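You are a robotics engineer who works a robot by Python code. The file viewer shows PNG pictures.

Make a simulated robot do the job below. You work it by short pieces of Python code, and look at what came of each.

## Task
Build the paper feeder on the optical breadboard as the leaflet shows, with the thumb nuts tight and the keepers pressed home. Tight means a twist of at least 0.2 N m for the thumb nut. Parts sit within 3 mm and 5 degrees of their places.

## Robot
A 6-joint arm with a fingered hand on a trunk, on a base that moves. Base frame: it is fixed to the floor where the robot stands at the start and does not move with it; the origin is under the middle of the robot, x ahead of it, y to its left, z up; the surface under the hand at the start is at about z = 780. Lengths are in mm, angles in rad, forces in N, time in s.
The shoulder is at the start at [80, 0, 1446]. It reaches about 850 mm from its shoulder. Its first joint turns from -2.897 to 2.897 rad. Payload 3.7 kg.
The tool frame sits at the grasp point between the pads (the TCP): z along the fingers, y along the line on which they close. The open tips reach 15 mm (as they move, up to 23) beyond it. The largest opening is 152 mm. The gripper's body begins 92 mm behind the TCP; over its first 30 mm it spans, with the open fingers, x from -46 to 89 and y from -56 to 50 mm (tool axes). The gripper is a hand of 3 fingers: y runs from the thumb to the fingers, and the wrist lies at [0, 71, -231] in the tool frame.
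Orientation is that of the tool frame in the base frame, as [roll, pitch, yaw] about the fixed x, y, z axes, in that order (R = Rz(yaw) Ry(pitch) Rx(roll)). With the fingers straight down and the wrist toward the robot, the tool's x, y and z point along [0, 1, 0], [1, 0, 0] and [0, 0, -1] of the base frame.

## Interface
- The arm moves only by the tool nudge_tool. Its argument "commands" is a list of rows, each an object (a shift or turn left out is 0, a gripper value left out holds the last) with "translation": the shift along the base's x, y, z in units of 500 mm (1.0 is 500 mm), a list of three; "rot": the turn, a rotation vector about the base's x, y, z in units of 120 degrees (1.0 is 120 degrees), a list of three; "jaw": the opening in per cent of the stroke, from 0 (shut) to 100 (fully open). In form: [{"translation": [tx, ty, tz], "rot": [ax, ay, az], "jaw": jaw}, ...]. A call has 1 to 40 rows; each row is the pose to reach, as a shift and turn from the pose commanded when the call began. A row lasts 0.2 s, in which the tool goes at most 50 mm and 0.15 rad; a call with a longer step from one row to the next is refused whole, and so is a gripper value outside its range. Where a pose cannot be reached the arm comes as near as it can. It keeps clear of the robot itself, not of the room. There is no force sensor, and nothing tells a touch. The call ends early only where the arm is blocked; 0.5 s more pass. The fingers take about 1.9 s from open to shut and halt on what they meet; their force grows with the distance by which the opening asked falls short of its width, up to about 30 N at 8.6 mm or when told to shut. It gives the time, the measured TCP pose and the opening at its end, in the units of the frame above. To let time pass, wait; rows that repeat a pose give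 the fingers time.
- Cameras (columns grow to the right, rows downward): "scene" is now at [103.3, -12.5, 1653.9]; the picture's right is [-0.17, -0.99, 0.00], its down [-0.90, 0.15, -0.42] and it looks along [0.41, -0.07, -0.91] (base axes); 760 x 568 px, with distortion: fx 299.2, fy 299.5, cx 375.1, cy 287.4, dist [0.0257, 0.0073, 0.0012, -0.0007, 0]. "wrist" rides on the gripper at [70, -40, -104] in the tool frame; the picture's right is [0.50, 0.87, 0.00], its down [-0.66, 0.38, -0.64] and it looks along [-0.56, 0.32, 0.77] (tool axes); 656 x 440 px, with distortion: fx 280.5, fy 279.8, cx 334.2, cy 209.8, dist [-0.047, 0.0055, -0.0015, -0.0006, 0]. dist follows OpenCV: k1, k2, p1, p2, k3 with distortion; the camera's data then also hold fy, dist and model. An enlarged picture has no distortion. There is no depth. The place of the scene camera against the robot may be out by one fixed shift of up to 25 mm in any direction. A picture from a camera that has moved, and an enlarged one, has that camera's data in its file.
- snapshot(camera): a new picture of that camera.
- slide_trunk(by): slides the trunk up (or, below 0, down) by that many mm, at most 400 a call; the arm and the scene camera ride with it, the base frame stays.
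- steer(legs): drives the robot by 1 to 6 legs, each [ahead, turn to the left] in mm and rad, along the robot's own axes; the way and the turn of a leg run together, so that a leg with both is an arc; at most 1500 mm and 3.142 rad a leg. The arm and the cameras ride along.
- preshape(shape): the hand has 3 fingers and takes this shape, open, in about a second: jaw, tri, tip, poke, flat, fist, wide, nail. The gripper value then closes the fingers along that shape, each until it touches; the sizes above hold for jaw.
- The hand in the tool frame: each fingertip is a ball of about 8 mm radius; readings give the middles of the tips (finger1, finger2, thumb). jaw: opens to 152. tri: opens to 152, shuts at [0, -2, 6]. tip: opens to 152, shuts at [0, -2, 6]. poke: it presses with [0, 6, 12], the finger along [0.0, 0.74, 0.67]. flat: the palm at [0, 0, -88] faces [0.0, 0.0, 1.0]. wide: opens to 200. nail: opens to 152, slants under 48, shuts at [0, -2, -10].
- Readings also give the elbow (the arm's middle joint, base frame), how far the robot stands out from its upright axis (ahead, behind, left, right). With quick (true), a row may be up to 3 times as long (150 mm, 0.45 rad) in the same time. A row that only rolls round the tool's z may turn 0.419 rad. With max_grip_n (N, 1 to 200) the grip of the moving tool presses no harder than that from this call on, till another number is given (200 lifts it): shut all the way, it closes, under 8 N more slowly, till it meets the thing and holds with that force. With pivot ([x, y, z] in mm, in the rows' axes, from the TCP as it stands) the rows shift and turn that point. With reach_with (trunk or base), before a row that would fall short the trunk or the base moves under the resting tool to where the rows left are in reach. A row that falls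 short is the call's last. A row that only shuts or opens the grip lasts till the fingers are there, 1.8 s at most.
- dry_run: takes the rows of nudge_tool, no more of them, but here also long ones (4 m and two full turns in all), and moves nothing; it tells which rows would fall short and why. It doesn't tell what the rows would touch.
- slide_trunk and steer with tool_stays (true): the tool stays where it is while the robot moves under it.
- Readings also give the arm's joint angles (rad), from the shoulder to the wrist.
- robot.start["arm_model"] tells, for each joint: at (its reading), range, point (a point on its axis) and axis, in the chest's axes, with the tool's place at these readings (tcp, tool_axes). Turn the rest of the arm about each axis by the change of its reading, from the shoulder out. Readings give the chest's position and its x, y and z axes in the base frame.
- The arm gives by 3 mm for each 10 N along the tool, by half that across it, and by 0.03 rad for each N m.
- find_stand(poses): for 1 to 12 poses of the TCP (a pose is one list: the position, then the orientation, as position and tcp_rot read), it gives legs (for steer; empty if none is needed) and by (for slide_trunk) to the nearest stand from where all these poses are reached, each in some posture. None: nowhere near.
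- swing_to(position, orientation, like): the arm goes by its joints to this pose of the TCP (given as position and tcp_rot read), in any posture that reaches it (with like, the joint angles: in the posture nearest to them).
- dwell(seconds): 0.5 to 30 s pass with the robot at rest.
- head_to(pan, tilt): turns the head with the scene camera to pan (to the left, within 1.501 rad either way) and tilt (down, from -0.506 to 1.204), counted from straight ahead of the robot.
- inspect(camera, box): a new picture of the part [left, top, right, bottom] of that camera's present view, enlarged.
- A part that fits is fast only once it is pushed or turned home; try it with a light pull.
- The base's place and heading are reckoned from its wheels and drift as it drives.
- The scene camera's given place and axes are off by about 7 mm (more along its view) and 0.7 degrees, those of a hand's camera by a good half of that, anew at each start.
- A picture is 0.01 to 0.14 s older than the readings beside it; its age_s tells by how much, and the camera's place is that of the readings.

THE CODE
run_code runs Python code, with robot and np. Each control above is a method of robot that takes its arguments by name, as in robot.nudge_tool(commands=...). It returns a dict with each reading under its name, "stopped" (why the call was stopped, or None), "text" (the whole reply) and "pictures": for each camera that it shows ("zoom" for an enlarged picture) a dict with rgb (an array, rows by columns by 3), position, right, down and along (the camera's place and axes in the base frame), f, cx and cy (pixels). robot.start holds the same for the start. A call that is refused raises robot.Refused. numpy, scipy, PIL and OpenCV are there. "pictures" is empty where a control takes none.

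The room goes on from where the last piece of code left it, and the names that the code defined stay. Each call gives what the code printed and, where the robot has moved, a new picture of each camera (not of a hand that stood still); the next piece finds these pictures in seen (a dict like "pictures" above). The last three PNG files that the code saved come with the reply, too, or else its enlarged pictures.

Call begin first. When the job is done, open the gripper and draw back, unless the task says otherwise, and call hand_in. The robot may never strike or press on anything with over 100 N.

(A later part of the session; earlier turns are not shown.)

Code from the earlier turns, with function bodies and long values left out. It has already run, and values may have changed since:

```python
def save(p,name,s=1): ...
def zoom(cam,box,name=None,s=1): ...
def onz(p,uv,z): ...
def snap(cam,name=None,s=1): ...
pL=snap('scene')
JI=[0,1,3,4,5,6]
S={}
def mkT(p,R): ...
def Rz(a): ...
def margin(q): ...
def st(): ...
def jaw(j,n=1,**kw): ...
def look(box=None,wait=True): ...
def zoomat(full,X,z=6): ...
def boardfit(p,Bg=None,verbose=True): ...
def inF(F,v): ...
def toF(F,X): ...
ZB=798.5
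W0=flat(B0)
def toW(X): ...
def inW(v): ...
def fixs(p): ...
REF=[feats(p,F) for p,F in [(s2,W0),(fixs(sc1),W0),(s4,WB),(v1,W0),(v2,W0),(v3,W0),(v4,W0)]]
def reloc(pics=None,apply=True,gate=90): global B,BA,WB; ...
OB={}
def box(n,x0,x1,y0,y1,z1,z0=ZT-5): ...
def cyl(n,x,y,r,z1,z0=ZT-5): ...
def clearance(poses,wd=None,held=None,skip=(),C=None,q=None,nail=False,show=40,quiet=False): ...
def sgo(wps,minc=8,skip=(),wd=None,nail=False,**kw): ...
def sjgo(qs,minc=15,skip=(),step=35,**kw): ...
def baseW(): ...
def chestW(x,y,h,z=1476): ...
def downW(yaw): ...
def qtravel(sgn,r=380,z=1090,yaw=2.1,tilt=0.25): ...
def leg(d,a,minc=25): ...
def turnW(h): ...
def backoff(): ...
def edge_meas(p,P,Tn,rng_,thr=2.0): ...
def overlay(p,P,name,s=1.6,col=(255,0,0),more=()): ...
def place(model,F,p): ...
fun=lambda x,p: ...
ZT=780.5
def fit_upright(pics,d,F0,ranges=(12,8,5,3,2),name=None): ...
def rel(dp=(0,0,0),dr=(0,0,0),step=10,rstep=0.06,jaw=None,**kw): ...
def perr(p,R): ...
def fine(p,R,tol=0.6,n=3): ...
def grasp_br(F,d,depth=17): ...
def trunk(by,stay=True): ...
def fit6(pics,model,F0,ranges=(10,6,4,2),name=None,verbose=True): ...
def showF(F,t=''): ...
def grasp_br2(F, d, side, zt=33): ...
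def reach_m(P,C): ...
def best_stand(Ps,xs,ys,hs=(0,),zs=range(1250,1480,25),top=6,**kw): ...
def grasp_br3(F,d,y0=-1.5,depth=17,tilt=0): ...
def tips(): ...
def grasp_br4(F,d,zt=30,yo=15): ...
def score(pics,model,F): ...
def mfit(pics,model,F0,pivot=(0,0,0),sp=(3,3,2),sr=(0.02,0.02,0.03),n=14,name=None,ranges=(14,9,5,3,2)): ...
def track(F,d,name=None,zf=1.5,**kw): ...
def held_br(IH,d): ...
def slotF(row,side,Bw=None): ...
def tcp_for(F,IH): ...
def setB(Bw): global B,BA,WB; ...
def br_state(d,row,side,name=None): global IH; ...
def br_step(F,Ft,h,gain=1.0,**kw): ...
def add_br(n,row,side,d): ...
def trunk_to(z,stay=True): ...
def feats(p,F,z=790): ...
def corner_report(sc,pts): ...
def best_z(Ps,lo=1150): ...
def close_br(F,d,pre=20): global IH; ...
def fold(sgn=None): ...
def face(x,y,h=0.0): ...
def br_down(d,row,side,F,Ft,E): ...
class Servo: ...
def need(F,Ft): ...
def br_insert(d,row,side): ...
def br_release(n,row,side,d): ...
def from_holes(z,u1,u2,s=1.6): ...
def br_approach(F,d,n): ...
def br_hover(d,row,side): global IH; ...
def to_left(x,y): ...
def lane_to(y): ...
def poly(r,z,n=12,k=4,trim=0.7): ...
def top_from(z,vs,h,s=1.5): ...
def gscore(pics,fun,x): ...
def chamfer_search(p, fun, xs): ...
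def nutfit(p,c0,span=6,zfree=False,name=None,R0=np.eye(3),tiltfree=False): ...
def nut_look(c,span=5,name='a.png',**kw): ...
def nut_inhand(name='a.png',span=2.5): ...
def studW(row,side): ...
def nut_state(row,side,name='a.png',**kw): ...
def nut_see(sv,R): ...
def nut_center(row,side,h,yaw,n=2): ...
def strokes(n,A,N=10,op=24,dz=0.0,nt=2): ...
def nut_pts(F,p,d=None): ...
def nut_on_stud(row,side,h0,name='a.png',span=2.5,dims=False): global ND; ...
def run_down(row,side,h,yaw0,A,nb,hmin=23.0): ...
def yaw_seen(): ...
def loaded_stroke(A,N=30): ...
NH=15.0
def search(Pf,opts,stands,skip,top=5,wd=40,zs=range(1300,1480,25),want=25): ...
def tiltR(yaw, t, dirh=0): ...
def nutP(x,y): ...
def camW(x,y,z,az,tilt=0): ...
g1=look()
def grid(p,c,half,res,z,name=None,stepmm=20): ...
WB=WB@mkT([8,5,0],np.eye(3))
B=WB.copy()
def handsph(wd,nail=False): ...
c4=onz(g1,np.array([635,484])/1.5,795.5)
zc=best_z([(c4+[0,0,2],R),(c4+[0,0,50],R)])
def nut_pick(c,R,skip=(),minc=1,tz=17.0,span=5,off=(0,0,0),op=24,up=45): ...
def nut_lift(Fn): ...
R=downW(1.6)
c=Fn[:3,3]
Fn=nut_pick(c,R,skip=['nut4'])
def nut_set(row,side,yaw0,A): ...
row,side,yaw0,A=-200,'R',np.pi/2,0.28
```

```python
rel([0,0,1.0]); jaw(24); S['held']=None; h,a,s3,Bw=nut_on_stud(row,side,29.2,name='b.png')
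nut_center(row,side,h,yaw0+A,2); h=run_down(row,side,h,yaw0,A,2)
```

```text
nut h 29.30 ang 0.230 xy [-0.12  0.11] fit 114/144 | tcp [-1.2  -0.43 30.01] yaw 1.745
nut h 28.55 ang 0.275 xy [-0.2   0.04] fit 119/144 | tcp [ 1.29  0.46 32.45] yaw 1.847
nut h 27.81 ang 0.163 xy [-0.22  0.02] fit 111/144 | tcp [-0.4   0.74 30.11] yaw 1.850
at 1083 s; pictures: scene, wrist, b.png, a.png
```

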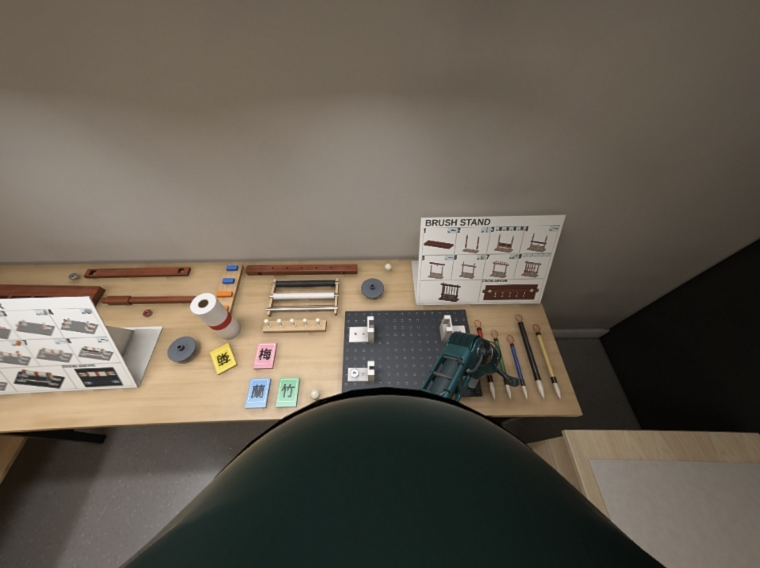

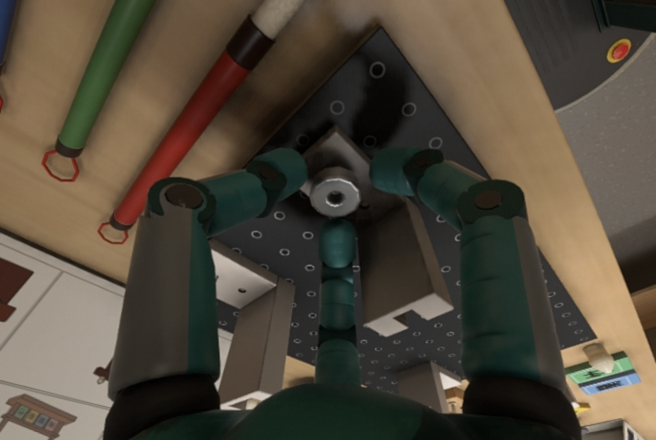

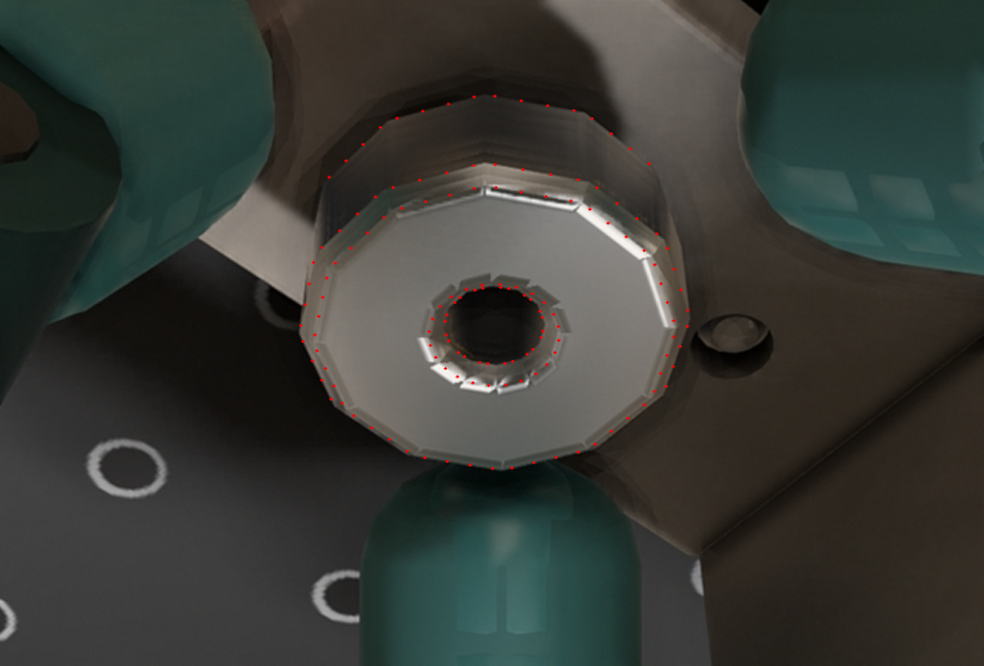

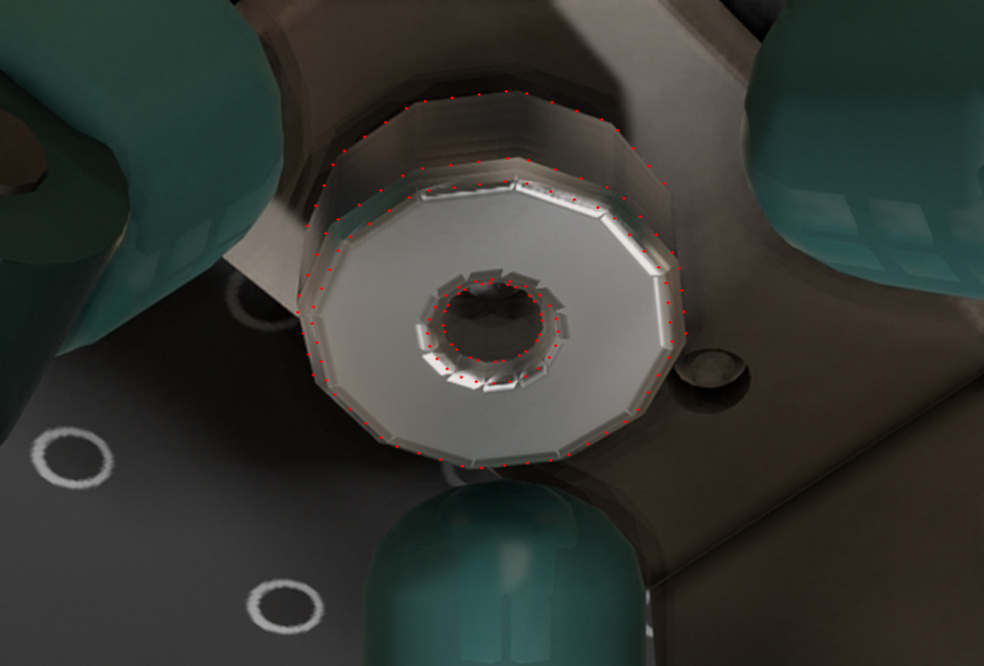

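```python
def run_down(row,side,h,yaw0,A,nb):
    for k in range(nb):
        h0=h; nut_center(row,side,max(h-0.3,25.0),yaw0+A,1); strokes(5,A,dz=-0.06); strokes(5,A,dz=-0.06); h,a,s3,Bw=nut_on_stud(row,side,h-0.5,span=1.4)
        if h0-h<0.3 and h<25.9: break
    return h
def tighten(row,side,h,yaw0,A,n=7):
    nut_center(row,side,h-0.3,yaw0+A,2); h,a,s3,Bw=nut_on_stud(row,side,h,span=0.8); still=0
    for i in range(n):
        a0=a; loaded_stroke(A-0.01); h,a,s3,Bw=nut_on_stud(row,side,h,span=0.8); d=(a0-a+0.02)%(np.pi/6)-0.02; print('   gained %.3f'%d)
        still=still+1 if d<0.04 else 0
        if still>=2 or (still and i>=4): break
    return h
h=run_down(row,side,h,yaw0,A,6); h=tighten(row,side,h,yaw0,A)
```

```text
nut h 26.79 ang 0.052 xy [-0.13  0.1 ] fit 114/144 | tcp [ 0.91 -0.69 29.18] yaw 1.851
nut h 26.12 ang 0.074 xy [-0.17  0.05] fit 110/144 | tcp [ 0.39 -0.37 29.54] yaw 1.855
nut h 25.41 ang 0.347 xy [-0.18  0.04] fit 118/144 | tcp [-0.22 -0.12 28.84] yaw 1.850
nut h 25.26 ang 0.162 xy [-0.15  0.04] fit 112/144 | tcp [-0.2  -0.24 25.93] yaw 1.851
nut h 25.33 ang 0.161 xy [-0.19  0.05] fit 113/144 | tcp [ 0.35 -0.72 28.04] yaw 1.851
twist given back 0.0061 rad -> 0.20 N m [[16.4, 8.9, 5.3], [-16.2, 9.0, 4.9], [0.2, -16.5, 4.1]]
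nut h 25.32 ang 0.354 xy [-0.23  0.02] fit 120/148 | tcp [-0.57  0.7  27.8 ] yaw 1.852
   gained 0.331
twist given back 0.0101 rad -> 0.34 N m [[15.3, 9.1, 5.7], [-14.7, 9.6, 6.9], [0.6, -17.0, 5.1]]
nut h 25.16 ang 0.038 xy [-0.2   0.06] fit 110/144 | tcp [-0.33 -0.7  28.46] yaw 1.854
   gained 0.316
twist given back 0.0145 rad -> 0.48 N m [[15.2, 8.9, 5.1], [-15.8, 9.6, 4.9], [-0.1, -16.3, 4.6]]
nut h 25.31 ang 0.205 xy [-0.22  0.02] fit 115/147 | tcp [ 0.3  -0.56 28.45] yaw 1.853
   gained 0.356
twist given back 0.0050 rad -> 0.17 N m [[16.1, 8.9, 6.2], [-15.4, 9.2, 5.5], [-0.4, -15.7, 6.6]]
nut h 25.25 ang 0.034 xy [-0.16  0.06] fit 109/144 | tcp [ 0.73 -0.54 28.06] yaw 1.849
   gained 0.171
twist given back 0.0089 rad -> 0.30 N m [[18.2, 9.9, 4.3], [-14.0, 7.7, 6.3], [0.3, -15.5, 4.8]]
nut h 25.21 ang 0.509 xy [-0.2   0.04] fit 111/144 | tcp [ 0.33 -1.05 27.62] yaw 1.852
   gained 0.049
twist given back 0.0084 rad -> 0.28 N m [[14.4, 7.2, 6.1], [-18.0, 9.7, 6.0], [-0.3, -15.6, 4.3]]
nut h 25.29 ang 0.390 xy [-0.21  0.02] fit 118/148 | tcp [-0.04 -0.85 28.63] yaw 1.849
   gained 0.119
twist given back 0.0138 rad -> 0.46 N m [[16.7, 8.7, 5.9], [-14.9, 7.6, 6.3], [0.3, -18.3, 4.8]]
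nut h 25.24 ang 0.387 xy [-0.22  0.02] fit 120/148 | tcp [-0.5  -0.64 27.49] yaw 1.850
   gained 0.003
at 1280 s; pictures: scene, wrist, a.png
```

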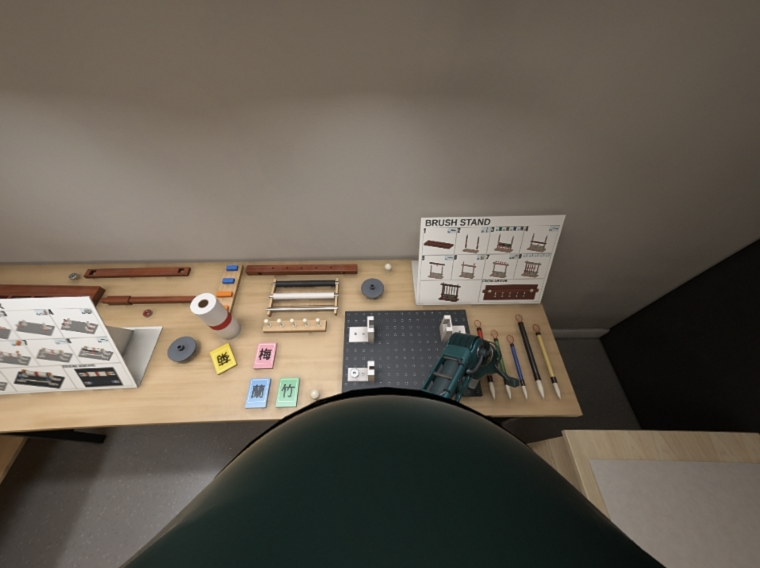

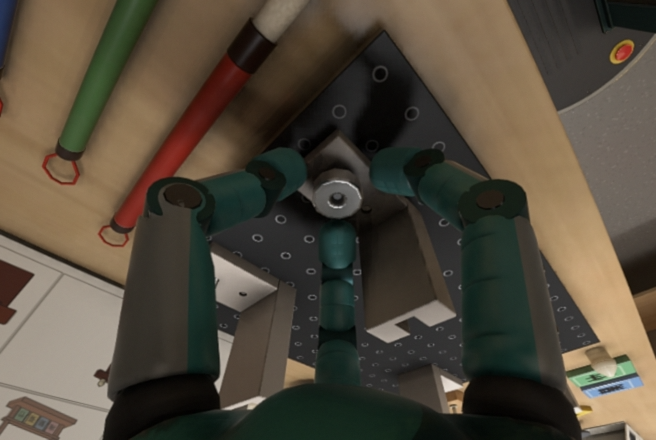

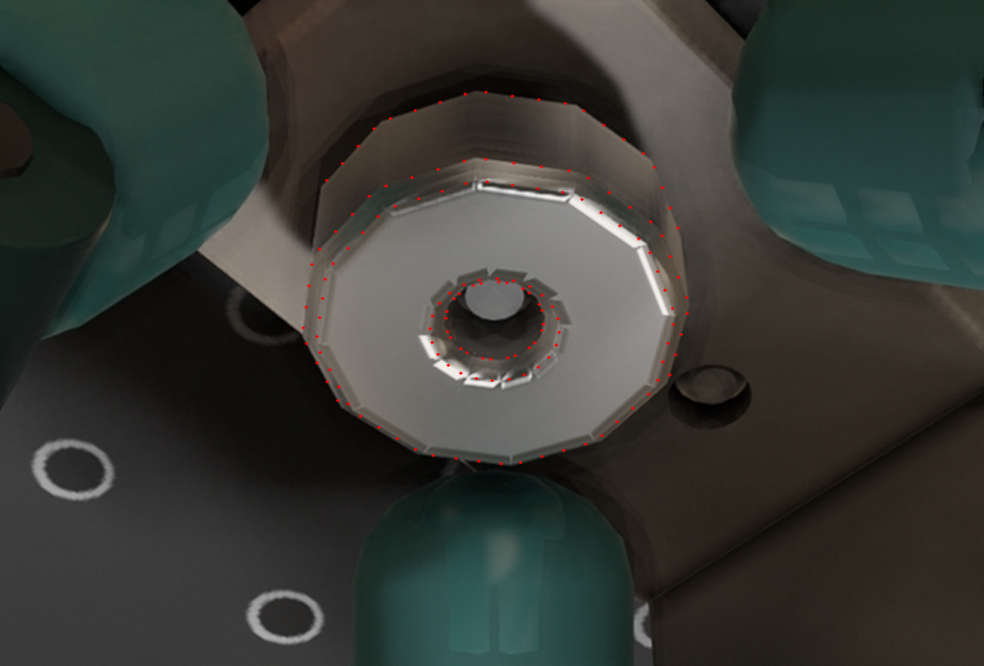

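```python
def nut_done(n,row,side,h,yaw0):
    S['held']=None; S.pop('nih',None); cyl(n+'s',*studW(row,side)[:2],13,ZB+25.3)
    nut_center(row,side,h,yaw0,1); nut_center(row,side,h,yaw0,1); sgo([(S['p']+[0,0,110],S['R'])],minc=0,skip=[n+'s',n+'f'])
nut_done('SR',row,side,h,yaw0)
box('wall',241,600,-2500,2500,2500,0)
yaws=list(np.arange(-2.9,-0.9,0.15))+list(np.arange(1.0,3.6,0.15))
stands=[(-330,960,0),(-280,960,0),(-330,985,0.6),(-400,985,1.0),(-460,985,1.5),(-240,960,0)]
print('nut1'); r1=search(nutP(192,1256),[(y,t) for y in yaws for t in (0.08,0.16)],stands,['table','nut1','desk2'],top=6,wd=36,zs=range(1326,1480,50),want=10)
print('nut2'); r2=search(nutP(175,968),[(y,t,d) for y in yaws for t,d in ((0,0),(0.1,0),(0.15,-1.57),(0.15,-0.8))],stands,['table','nut2'],top=8,wd=36,zs=range(1376,1480,50),want=10)
```

```text
clear: SR 15(f11@0), board 27(th0@0)
nut1
m 0.59 c -2 [2.65 0.16] [-330.   985.     0.6] 1326  clear: tenon -2(f10@0), wall -1(th2@0), plate 16(f11@0), post2 25(f11@0)
m 0.59 c -2 [2.65 0.16] [-330.   985.     0.6] 1376  clear: tenon -2(f10@0), wall -1(th2@0), plate 16(f11@0), post2 25(f11@0)
m 0.59 c -2 [2.65 0.16] [-280  960    0] 1376  clear: tenon -2(f10@0), leaf1 -1(fore@1), wall -1(th2@0), plate 16(f11@0), post2 25(f11@0)
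m 0.58 c -2 [2.65 0.16] [-330  960    0] 1326  clear: tenon -2(f10@0), wall -1(th2@0), leaf1 13(fore@1), plate 16(f11@0), post2 25(f11@0)
m 0.44 c -2 [2.65 0.16] [-240  960    0] 1426  clear: tenon -2(f10@0), wall -1(th2@0), leaf1 8(fore@1), plate 16(f11@0), post2 25(f11@0)
m 0.27 c -2 [2.65 0.16] [-400.  985.    1.] 1326  clear: tenon -2(f10@0), wall -1(th2@0), plate 16(f11@0), post2 25(f11@0)
nut2
m 0.35 c 5 [-1.25  0.15 -0.8 ] [-280  960    0] 1476  clear: wall 5(cam@0), plate 9(f21@0), bar2 14(f20@0), leaf1 16(fore@1)
m 0.31 c 5 [-1.25  0.1   0.  ] [-280  960    0] 1476  clear: wall 5(cam@0), plate 7(f21@0), bar2 14(f20@0), leaf1 19(fore@1)
m 0.35 c 4 [ 2.65  0.15 -1.57] [-330.   985.     0.6] 1476  clear: leaf1 4(fore@1), plate 5(f11@0), wall 8(th2@0), bar2 13(th0@0)
m 0.40 c 2 [ 2.65  0.15 -1.57] [-330  960    0] 1476  clear: leaf1 2(fore@0), plate 5(f11@0), wall 8(th2@0), bar2 13(th0@0)
m 0.41 c 2 [2.65 0.   0.  ] [-330.   985.     0.6] 1476  clear: leaf1 2(fore@0), plate 4(f11@0), wall 8(th2@0), bar2 11(th0@0)
m 0.39 c 1 [2.5 0.  0. ] [-330  960    0] 1476  clear: plate 1(f11@0), leaf1 3(fore@0), bar2 7(th0@0), wall 12(th2@0)
m 0.32 c 2 [ 2.5   0.15 -1.57] [-330  960    0] 1476  clear: plate 2(f11@0), leaf1 8(fore@1), bar2 9(th0@0), wall 12(th2@0)
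m 0.37 c 1 [2.5 0.  0. ] [-330.   985.     0.6] 1476  clear: plate 1(f11@0), bar2 7(th0@0), leaf1 8(fore@0), wall 12(th2@0)
at 1283 s; pictures: scene, wrist
```

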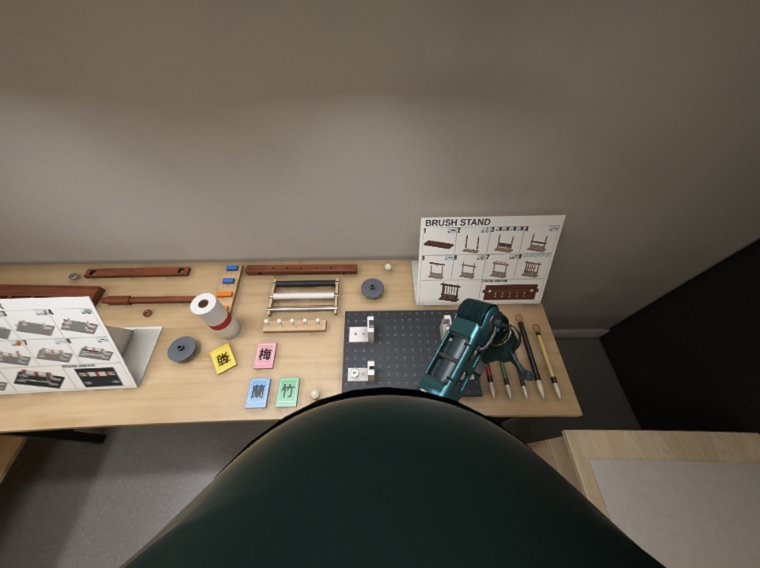

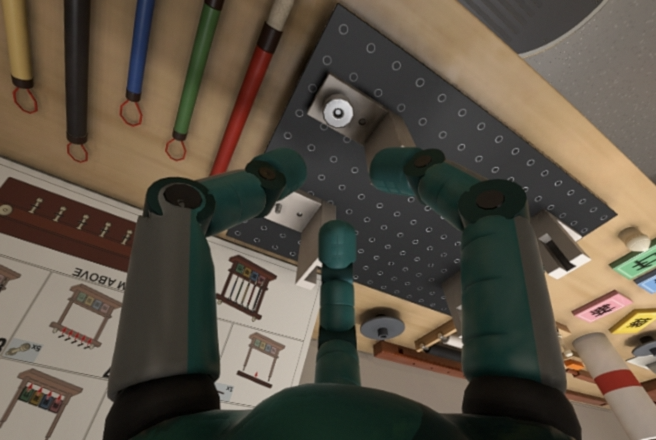

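```python
def nutP(x,y,up=45): return lambda yaw,t,dh=0: [(inW([x,y,ZT+11.3+dz])-6*tiltR(yaw,t,dh)[:,2],tiltR(yaw,t,dh)) for dz in (0,up)]
for yaw in (1.75,1.85,1.95,2.05,2.5,2.65): print(yaw,end=' '); clearance(nutP(192,1256)(yaw,0.1),wd=35,skip=['nut1','desk2','leaf1','leaf1s'],show=15,C=chestW(-280,980,0.2,1376))
stands=[(-330,985,0.5),(-280,985,0.2),(-250,985,0),(-300,985,0.3),(-380,985,0.9)]
r1=search(nutP(192,1256),[(y,0.1) for y in (1.8,1.9)],stands,['table','nut1','desk2','wall','tenon'],top=6,wd=35,zs=range(1226,1480,25),want=25)
r2=search(nutP(175,968),[(y,0.1) for y in (-1.35,-1.25,-1.15,1.15,1.25,1.35,2.65,2.8)],stands+[(-280,900,0),(-280,800,0),(-280,700,0)],['table','nut2','bar2'],top=8,wd=35,zs=range(1426,1480,25),want=15)
```

```text
1.75 clear: table -1(f10@0), tenon 1(f10@0), wall 2(f22@0)
1.85 clear: tenon -2(f10@0), table -1(f10@0), wall 6(f22@0)
1.95 clear: tenon -5(f10@0), table -1(f10@0), wall 10(f22@0)
2.05 clear: tenon -7(f10@0), table -1(f10@0), wall 11(palm@0)
2.5 clear: tenon -6(f10@0), table -1(f10@0), wall 0(th2@0)
2.65 clear: wall -4(th2@0), tenon -2(f10@0), table -0(f10@0)
m 0.26 c 22 [1.9 0.1] [-380.   985.     0.9] 1251  clear: post2 22(f11@0)
m 0.19 c 23 [1.8 0.1] [-330.   985.     0.5] 1326  clear: post2 23(f11@0)
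m 0.24 c 22 [1.9 0.1] [-250  985    0] 1401  clear: post2 22(f11@0)
m 0.19 c 23 [1.8 0.1] [-280.   985.     0.2] 1376  clear: post2 23(f11@0)
m 0.19 c 23 [1.8 0.1] [-250  985    0] 1401  clear: post2 23(f11@0)
m 0.24 c 22 [1.9 0.1] [-330.   985.     0.5] 1326  clear: post2 22(f11@0)
m 0.40 c 6 [1.25 0.1 ] [-280.   985.     0.2] 1476  clear: plate 6(f11@0), wall 8(f22@0), leaf1 18(fore@1)
m 0.41 c 6 [-1.15  0.1 ] [-280  900    0] 1476  clear: wall 6(fore@1), plate 11(f21@0), leaf1 22(fore@1)
m 0.36 c 6 [1.15 0.1 ] [-280.   985.     0.2] 1476  clear: wall 6(fore@0), plate 9(f11@0), leaf1 23(fore@1)
m 0.32 c 6 [1.25 0.1 ] [-250  985    0] 1476  clear: plate 6(f11@0), wall 8(f22@0), leaf1 10(fore@1)
m 0.41 c 5 [-1.25  0.1 ] [-280  900    0] 1476  clear: wall 5(cam@0), plate 8(f21@0), leaf1 17(fore@1)
m 0.32 c 6 [1.15 0.1 ] [-300.   985.     0.3] 1451  clear: wall 6(fore@0), leaf1 6(fore@1), plate 9(f11@0)
m 0.29 c 6 [1.15 0.1 ] [-250  985    0] 1476  clear: wall 6(fore@0), plate 9(f11@0), leaf1 11(fore@1)
m 0.29 c 6 [-1.15  0.1 ] [-280.   985.     0.2] 1476  clear: wall 6(fore@1), plate 11(f21@0)
at 1283 s; pictures: none, as the robot has not moved
```

```python
def qhigh(sgn): return qtravel(sgn,r=420,z=1180,yaw=2.1,tilt=0.55)
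print(qhigh(1)[JI],margin(qhigh(1)))
trunk_to(1476,False); backoff(); fold(1); lane_to(860); reloc([fixs(snap('scene'))]); turnW(0.2); reloc(); print(baseW()); sjgo([qtravel(1,r=380,z=1090,yaw=2.5,tilt=0.0)]); f=look(); save(f,'a.png',1.5); sc=fixs(snap('scene'))
```

```text
[-0.31  0.06  2.64 -0.86 -1.8  -2.22] -0.07311977129752378
clear: 
reloc: 297 of 690, turn 0.0118, shift [ 12.29 -43.43] at [-17. 998.] spread [114. 120.]
reloc: 253 of 1209, turn -0.0097, shift [-2.05  5.86] at [-88. 503.] spread [149. 406.]
[-641.15  848.89    0.25]
clear:
at 1303 s; pictures: scene, wrist, a.png
```

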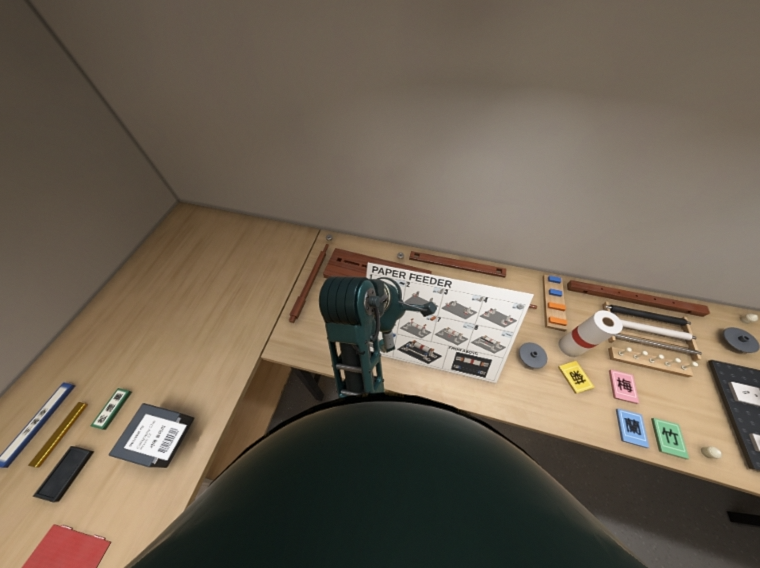

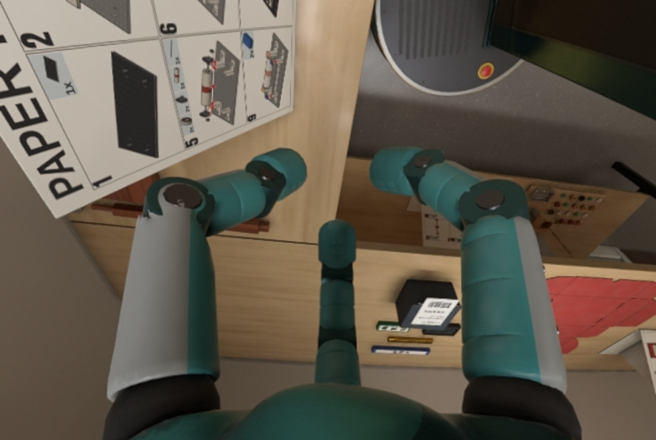

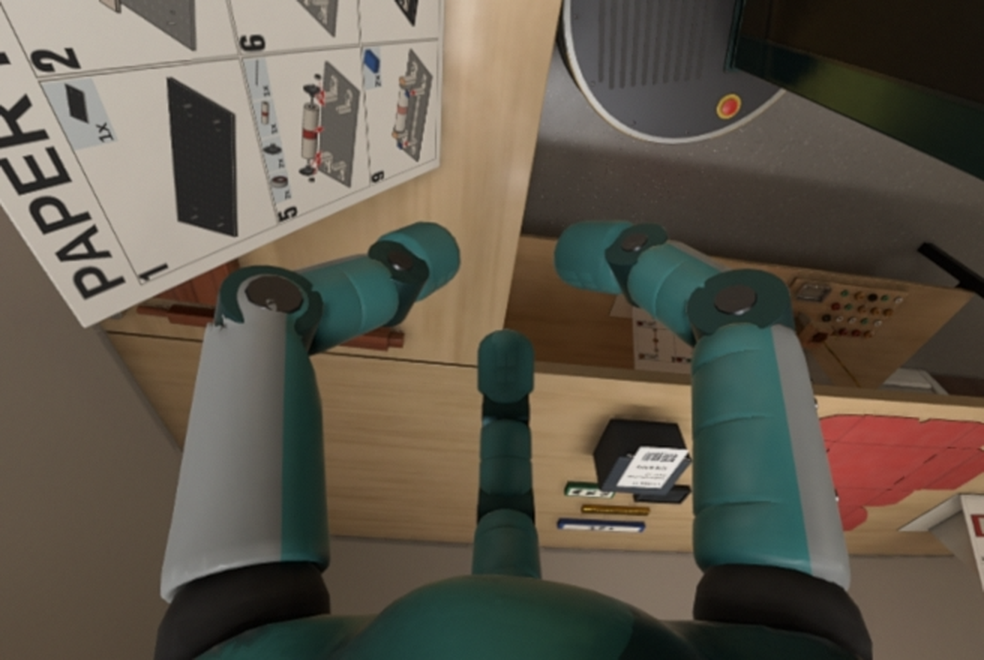

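```python
print(toW(onz(sc,(322,398),0)),toW(onz(sc,(300,378),0)),toW(onz(pL,(422,326),0)) if False else toF(W0,onz(pL,(422,326),0)))
z=look([170,15,250,135],wait=False); save(np.rot90(z['rgb'],-1).copy(),'a.png',2.2)
zoom('scene',[280,360,340,405],'b.png')
```

```text
[-256.46 1253.23    0.  ] [-186.47 1408.23    0.  ] [-242.27 1281.38    0.  ]
at 1303 s; pictures: a.png, b.png
```

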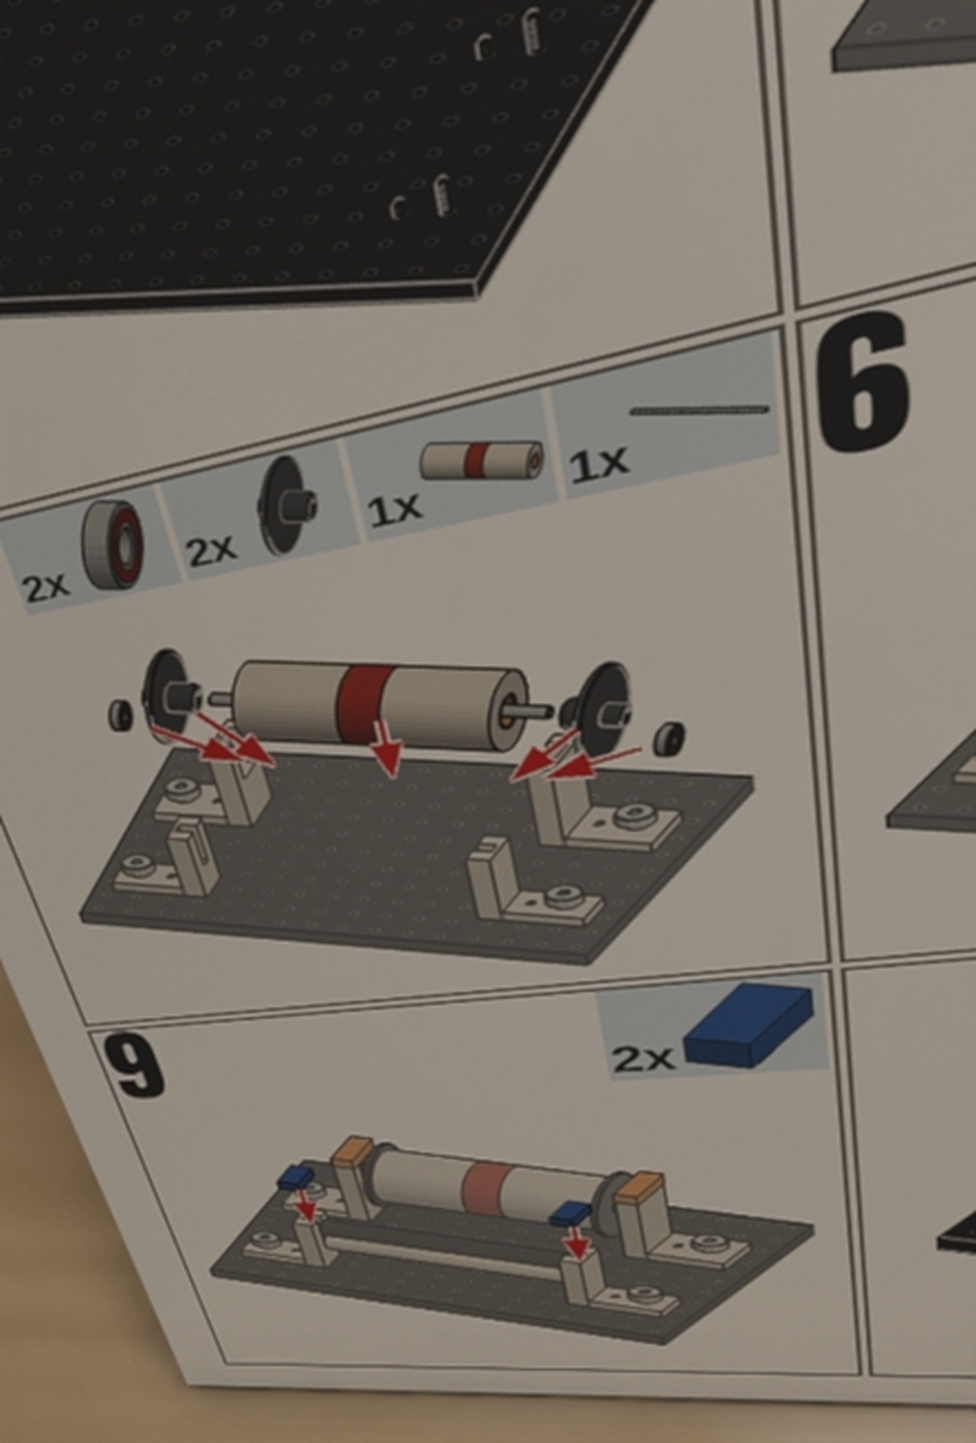

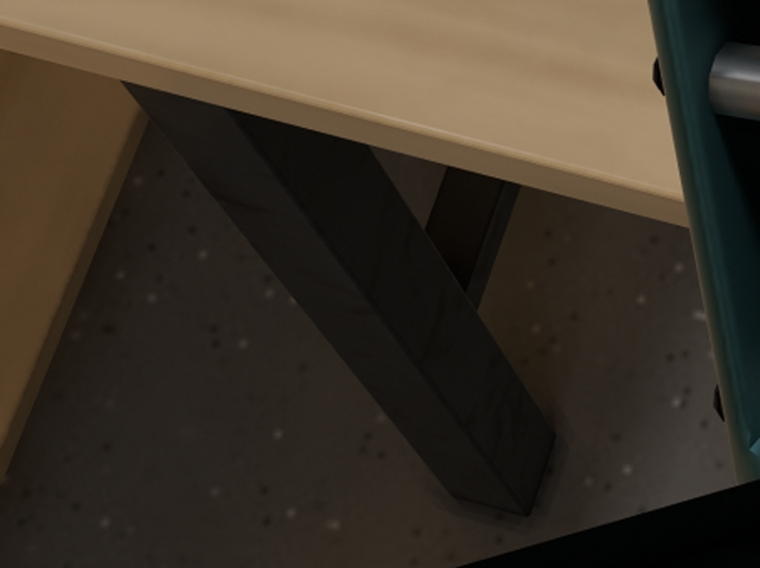

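```python
def qhigh(sgn): return qtravel(sgn,r=480,z=1160,yaw=2.1,tilt=0.5)
print(qhigh(1)[JI],margin(qhigh(1))); sjgo([qhigh(1)])
b=baseW(); turnW(np.arctan2(938-b[1],-285-b[0])); b=baseW(); print(b); leg(250,0); reloc(); b=baseW(); print(b)
hh=np.arctan2(940-b[1],-285-b[0]); 
if 0.05<hh<0.32: turnW(hh)
b=baseW(); leg((-290-b[0])/np.cos(b[2]),0); reloc(); print(baseW())
```

```text
[-0.23  0.17  2.39 -0.77 -1.73 -2.17] 0.1750389627097544
clear: 
[-640.41  850.18    0.25]
reloc: 241 of 797, turn 0.0005, shift [-5.52 -0.6 ] at [-31. 603.] spread [144. 406.]
[-399.49  910.64    0.25]
reloc: 201 of 670, turn 0.0024, shift [-3.07 -0.94] at [ 24. 724.] spread [137. 401.]
[-292.23  937.22    0.25]
at 1309 s; pictures: scene, wrist
```

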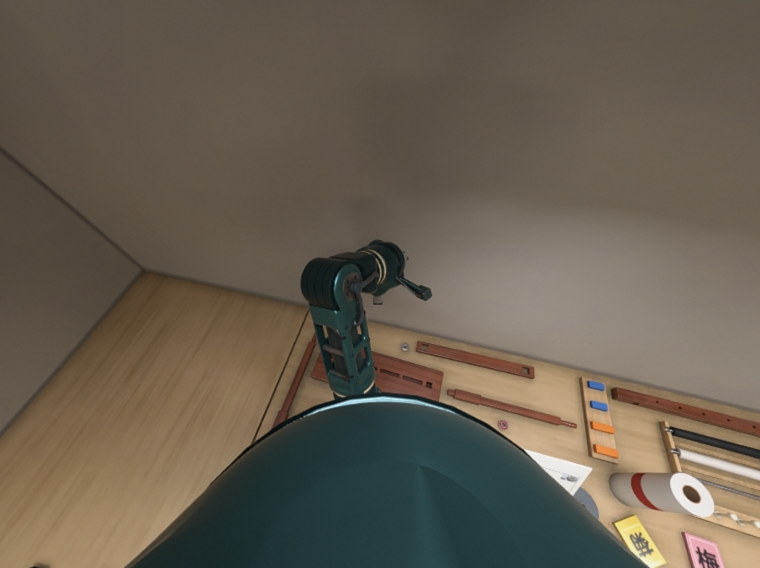

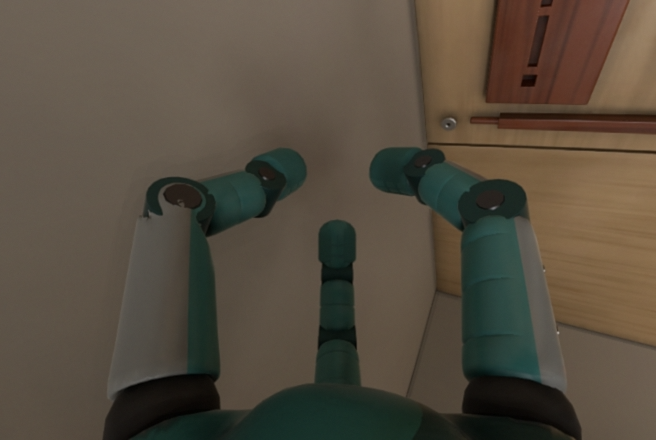

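```python
f=look(); print(toW(f['position'])); z=zoomat(f,inW([236,1270,ZT]),4); save(z,'a.png',1.4); z2=look([385,250,495,400],wait=False); save(z2,'b.png',1.0)
print(toW(onz(f,(448,123),795.5)),toW(onz(f,(430,142),ZT)),toW(onz(f,(436,292),ZT)))
Ps=nutP(192,1256)(1.8,0.1); zc=best_z(Ps); C=S['C'].copy(); C[2,3]=zc; clearance(Ps,C=C,wd=35); print([reach_m(P,C) for P in Ps])
```

```text
[ 108.66  962.66 1234.13]
[ 194.48 1253.83  795.5 ] [ 230.96 1306.19  780.5 ] [ 238.92 1965.03  780.5 ]
trunk best 1332 0.13
clear: table -1(f10@0), tenon -0(f10@0), wall 4(f22@0), nut1 4(f10@0), post2 23(f11@0), desk2 26(f20@0)
[(np.float64(0.1299918967409059), array([-0.54,  0.83,  0.  ,  0.48, -0.64, -1.66, -0.92])), (np.float64(0.14212162011518603), array([-0.54,  0.75,  0.  ,  0.83, -0.68, -1.87, -1.08]))]
at 1310 s; pictures: scene, wrist, a.png, b.png
```

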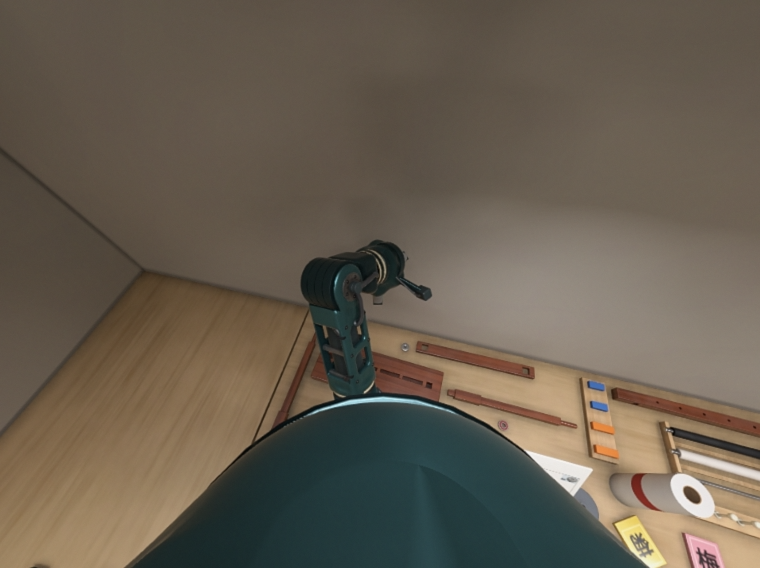

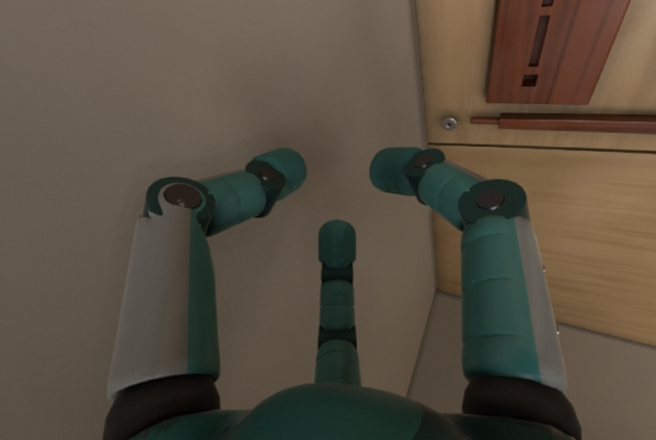

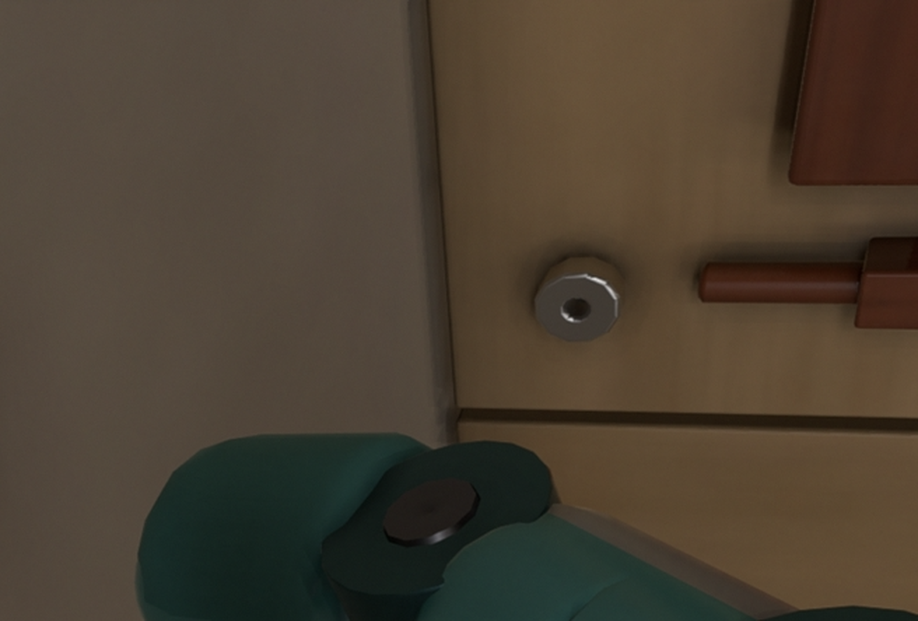

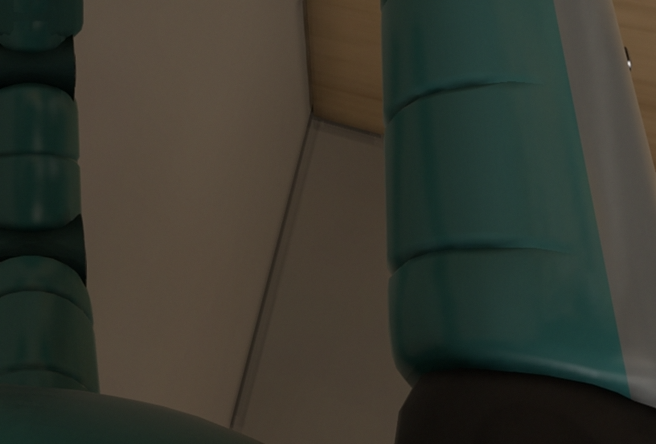

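```python
def strunk(z,minc=8,**kw):
    m=1e9
    for zz in np.linspace(S['C'][2,3],z,6):
        C=S['C'].copy(); C[2,3]=zz; r_,q=reach_m((S['p'],S['R']),C)
        assert q is not None and margin(q)>0,('reach',zz,q)
        m=min(m,clearance([(S['p'],S['R'])],C=C,held=S.get('held'),quiet=True,**kw))
    assert m>minc,m
    trunk_to(z)
c1=onz(z,np.array([576,308])/1.4,795.5); print(toW(c1),toW(onz(z,np.array([447,308])/1.4,ZT)),toW(onz(z,np.array([698,285])/1.4,792)))
jaw(23); sgo([(inW([140,1180,1130]),tiltR(2.6,0.3)),(inW([150,1230,1000]),tiltR(2.4,0.1))]); strunk(1400); sgo([(inW([165,1250,900]),tiltR(2.1,0.1))]); strunk(1332); st()
Fn=nut_look(c1,8); f=look(); grid(f,(190,1256),60,0.15,ZT,'b.png',10)
```

```text
[ 193.33 1256.96  795.5 ] [ 237.01 1266.74  780.5 ] [ 159.54 1251.59  792.  ]
clear: leaf1 30(fore@0), wall 40(th1@0)
clear: leaf1 21(fore@0), wall 37(palm@6)
p [865.  683.2 902.6] z [ 0.1  -0.02 -0.99] yawY 1.878 w 36.5 q [-0.58  0.6   1.33 -0.82 -1.98 -1.55] base [351.6  476.     0.03] chest z 1330 t 1317.2
nut W [ 194.44 1258.56  795.5 ] ang 0.060 tilt [ 0. -0.] fit 94/144
at 1318 s; pictures: scene, wrist, a.png, b.png
```

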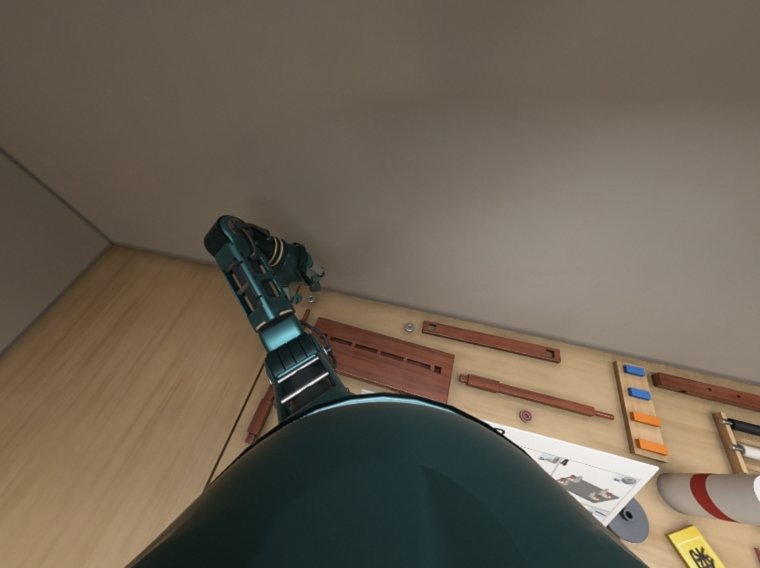

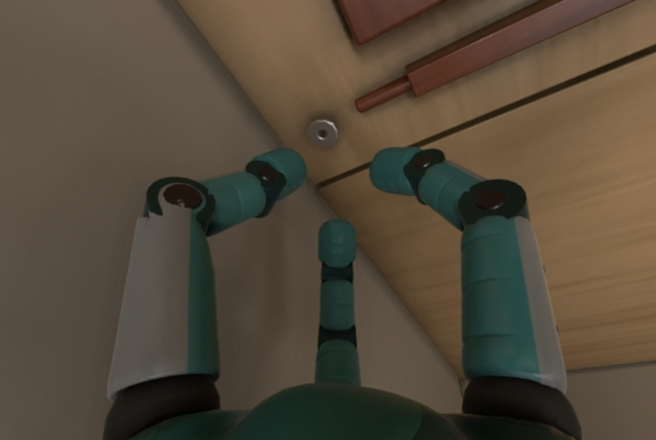

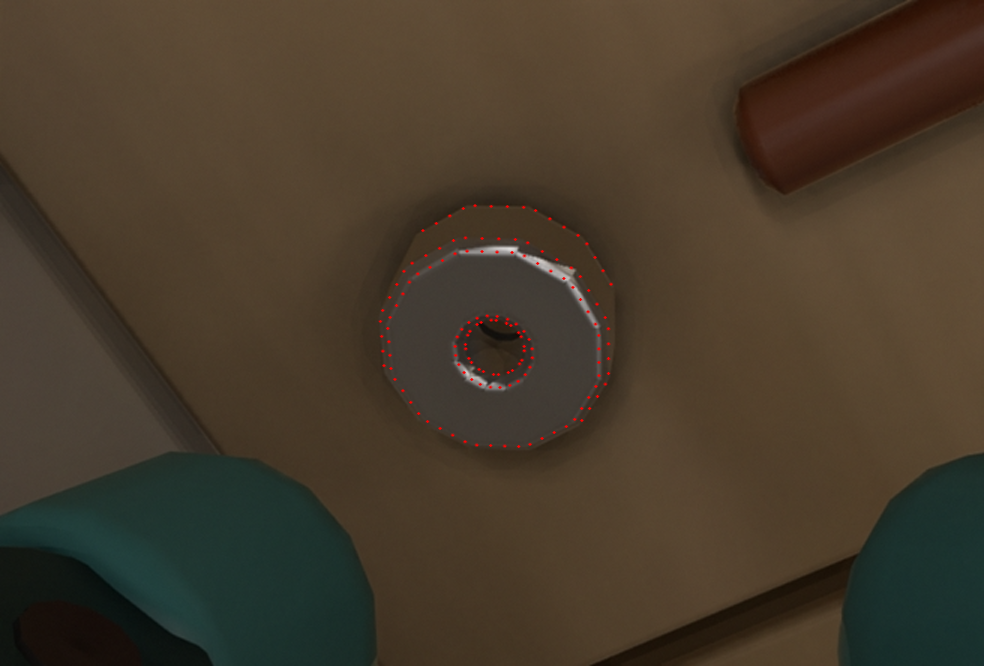

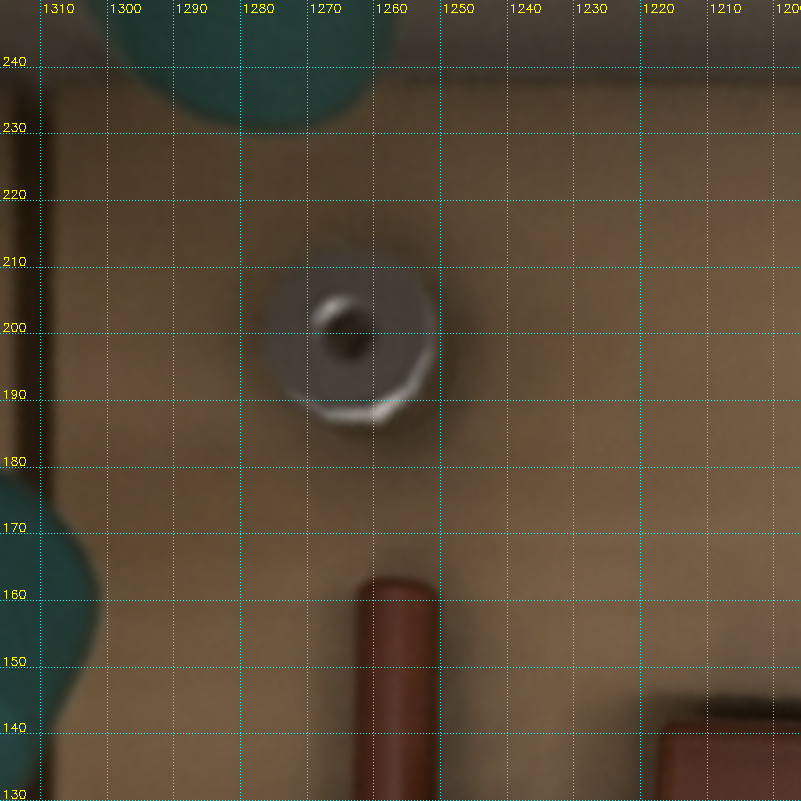

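```python
box('wall',242,600,-2500,2500,2500,0); box('tenon',115,160.5,1247,1259,797)
R=tiltR(1.8,0.1); Fn=nut_pick(Fn[:3,3],R,skip=['nut1'],minc=1,tz=17.6,op=23,up=42); st()
```

```text
clear: wall 3(f22@4), tenon 12(f10@6), table 24(f10@6), leaf1 24(upper@0), post2 38(f11@6), desk2 39(f20@6)
nut W [ 194.3  1258.27  796.52] ang 0.077 tilt [ 0. -0.] fit 104/148
nut W [ 193.98 1257.73  796.52] ang 0.077 tilt [-0. -0.] fit 95/144
nut W [ 194.21 1257.56  796.06] ang 0.077 tilt [-0. -0.] fit 102/144
nut W [ 194.5  1257.55  796.06] ang 0.074 tilt [-0.  0.] fit 103/144
left [-1.15  0.74  0.46] [-0.    0.01 -0.  ]
p [894.8 682.1 797.7] z [ 0.1  -0.02 -0.99] yawY 1.584 w 36.6 q [-0.54  0.83  0.48 -0.65 -1.65 -0.92] base [351.6  476.     0.03] chest z 1330 t 1324.1
at 1324 s; pictures: scene, wrist, a.png
```

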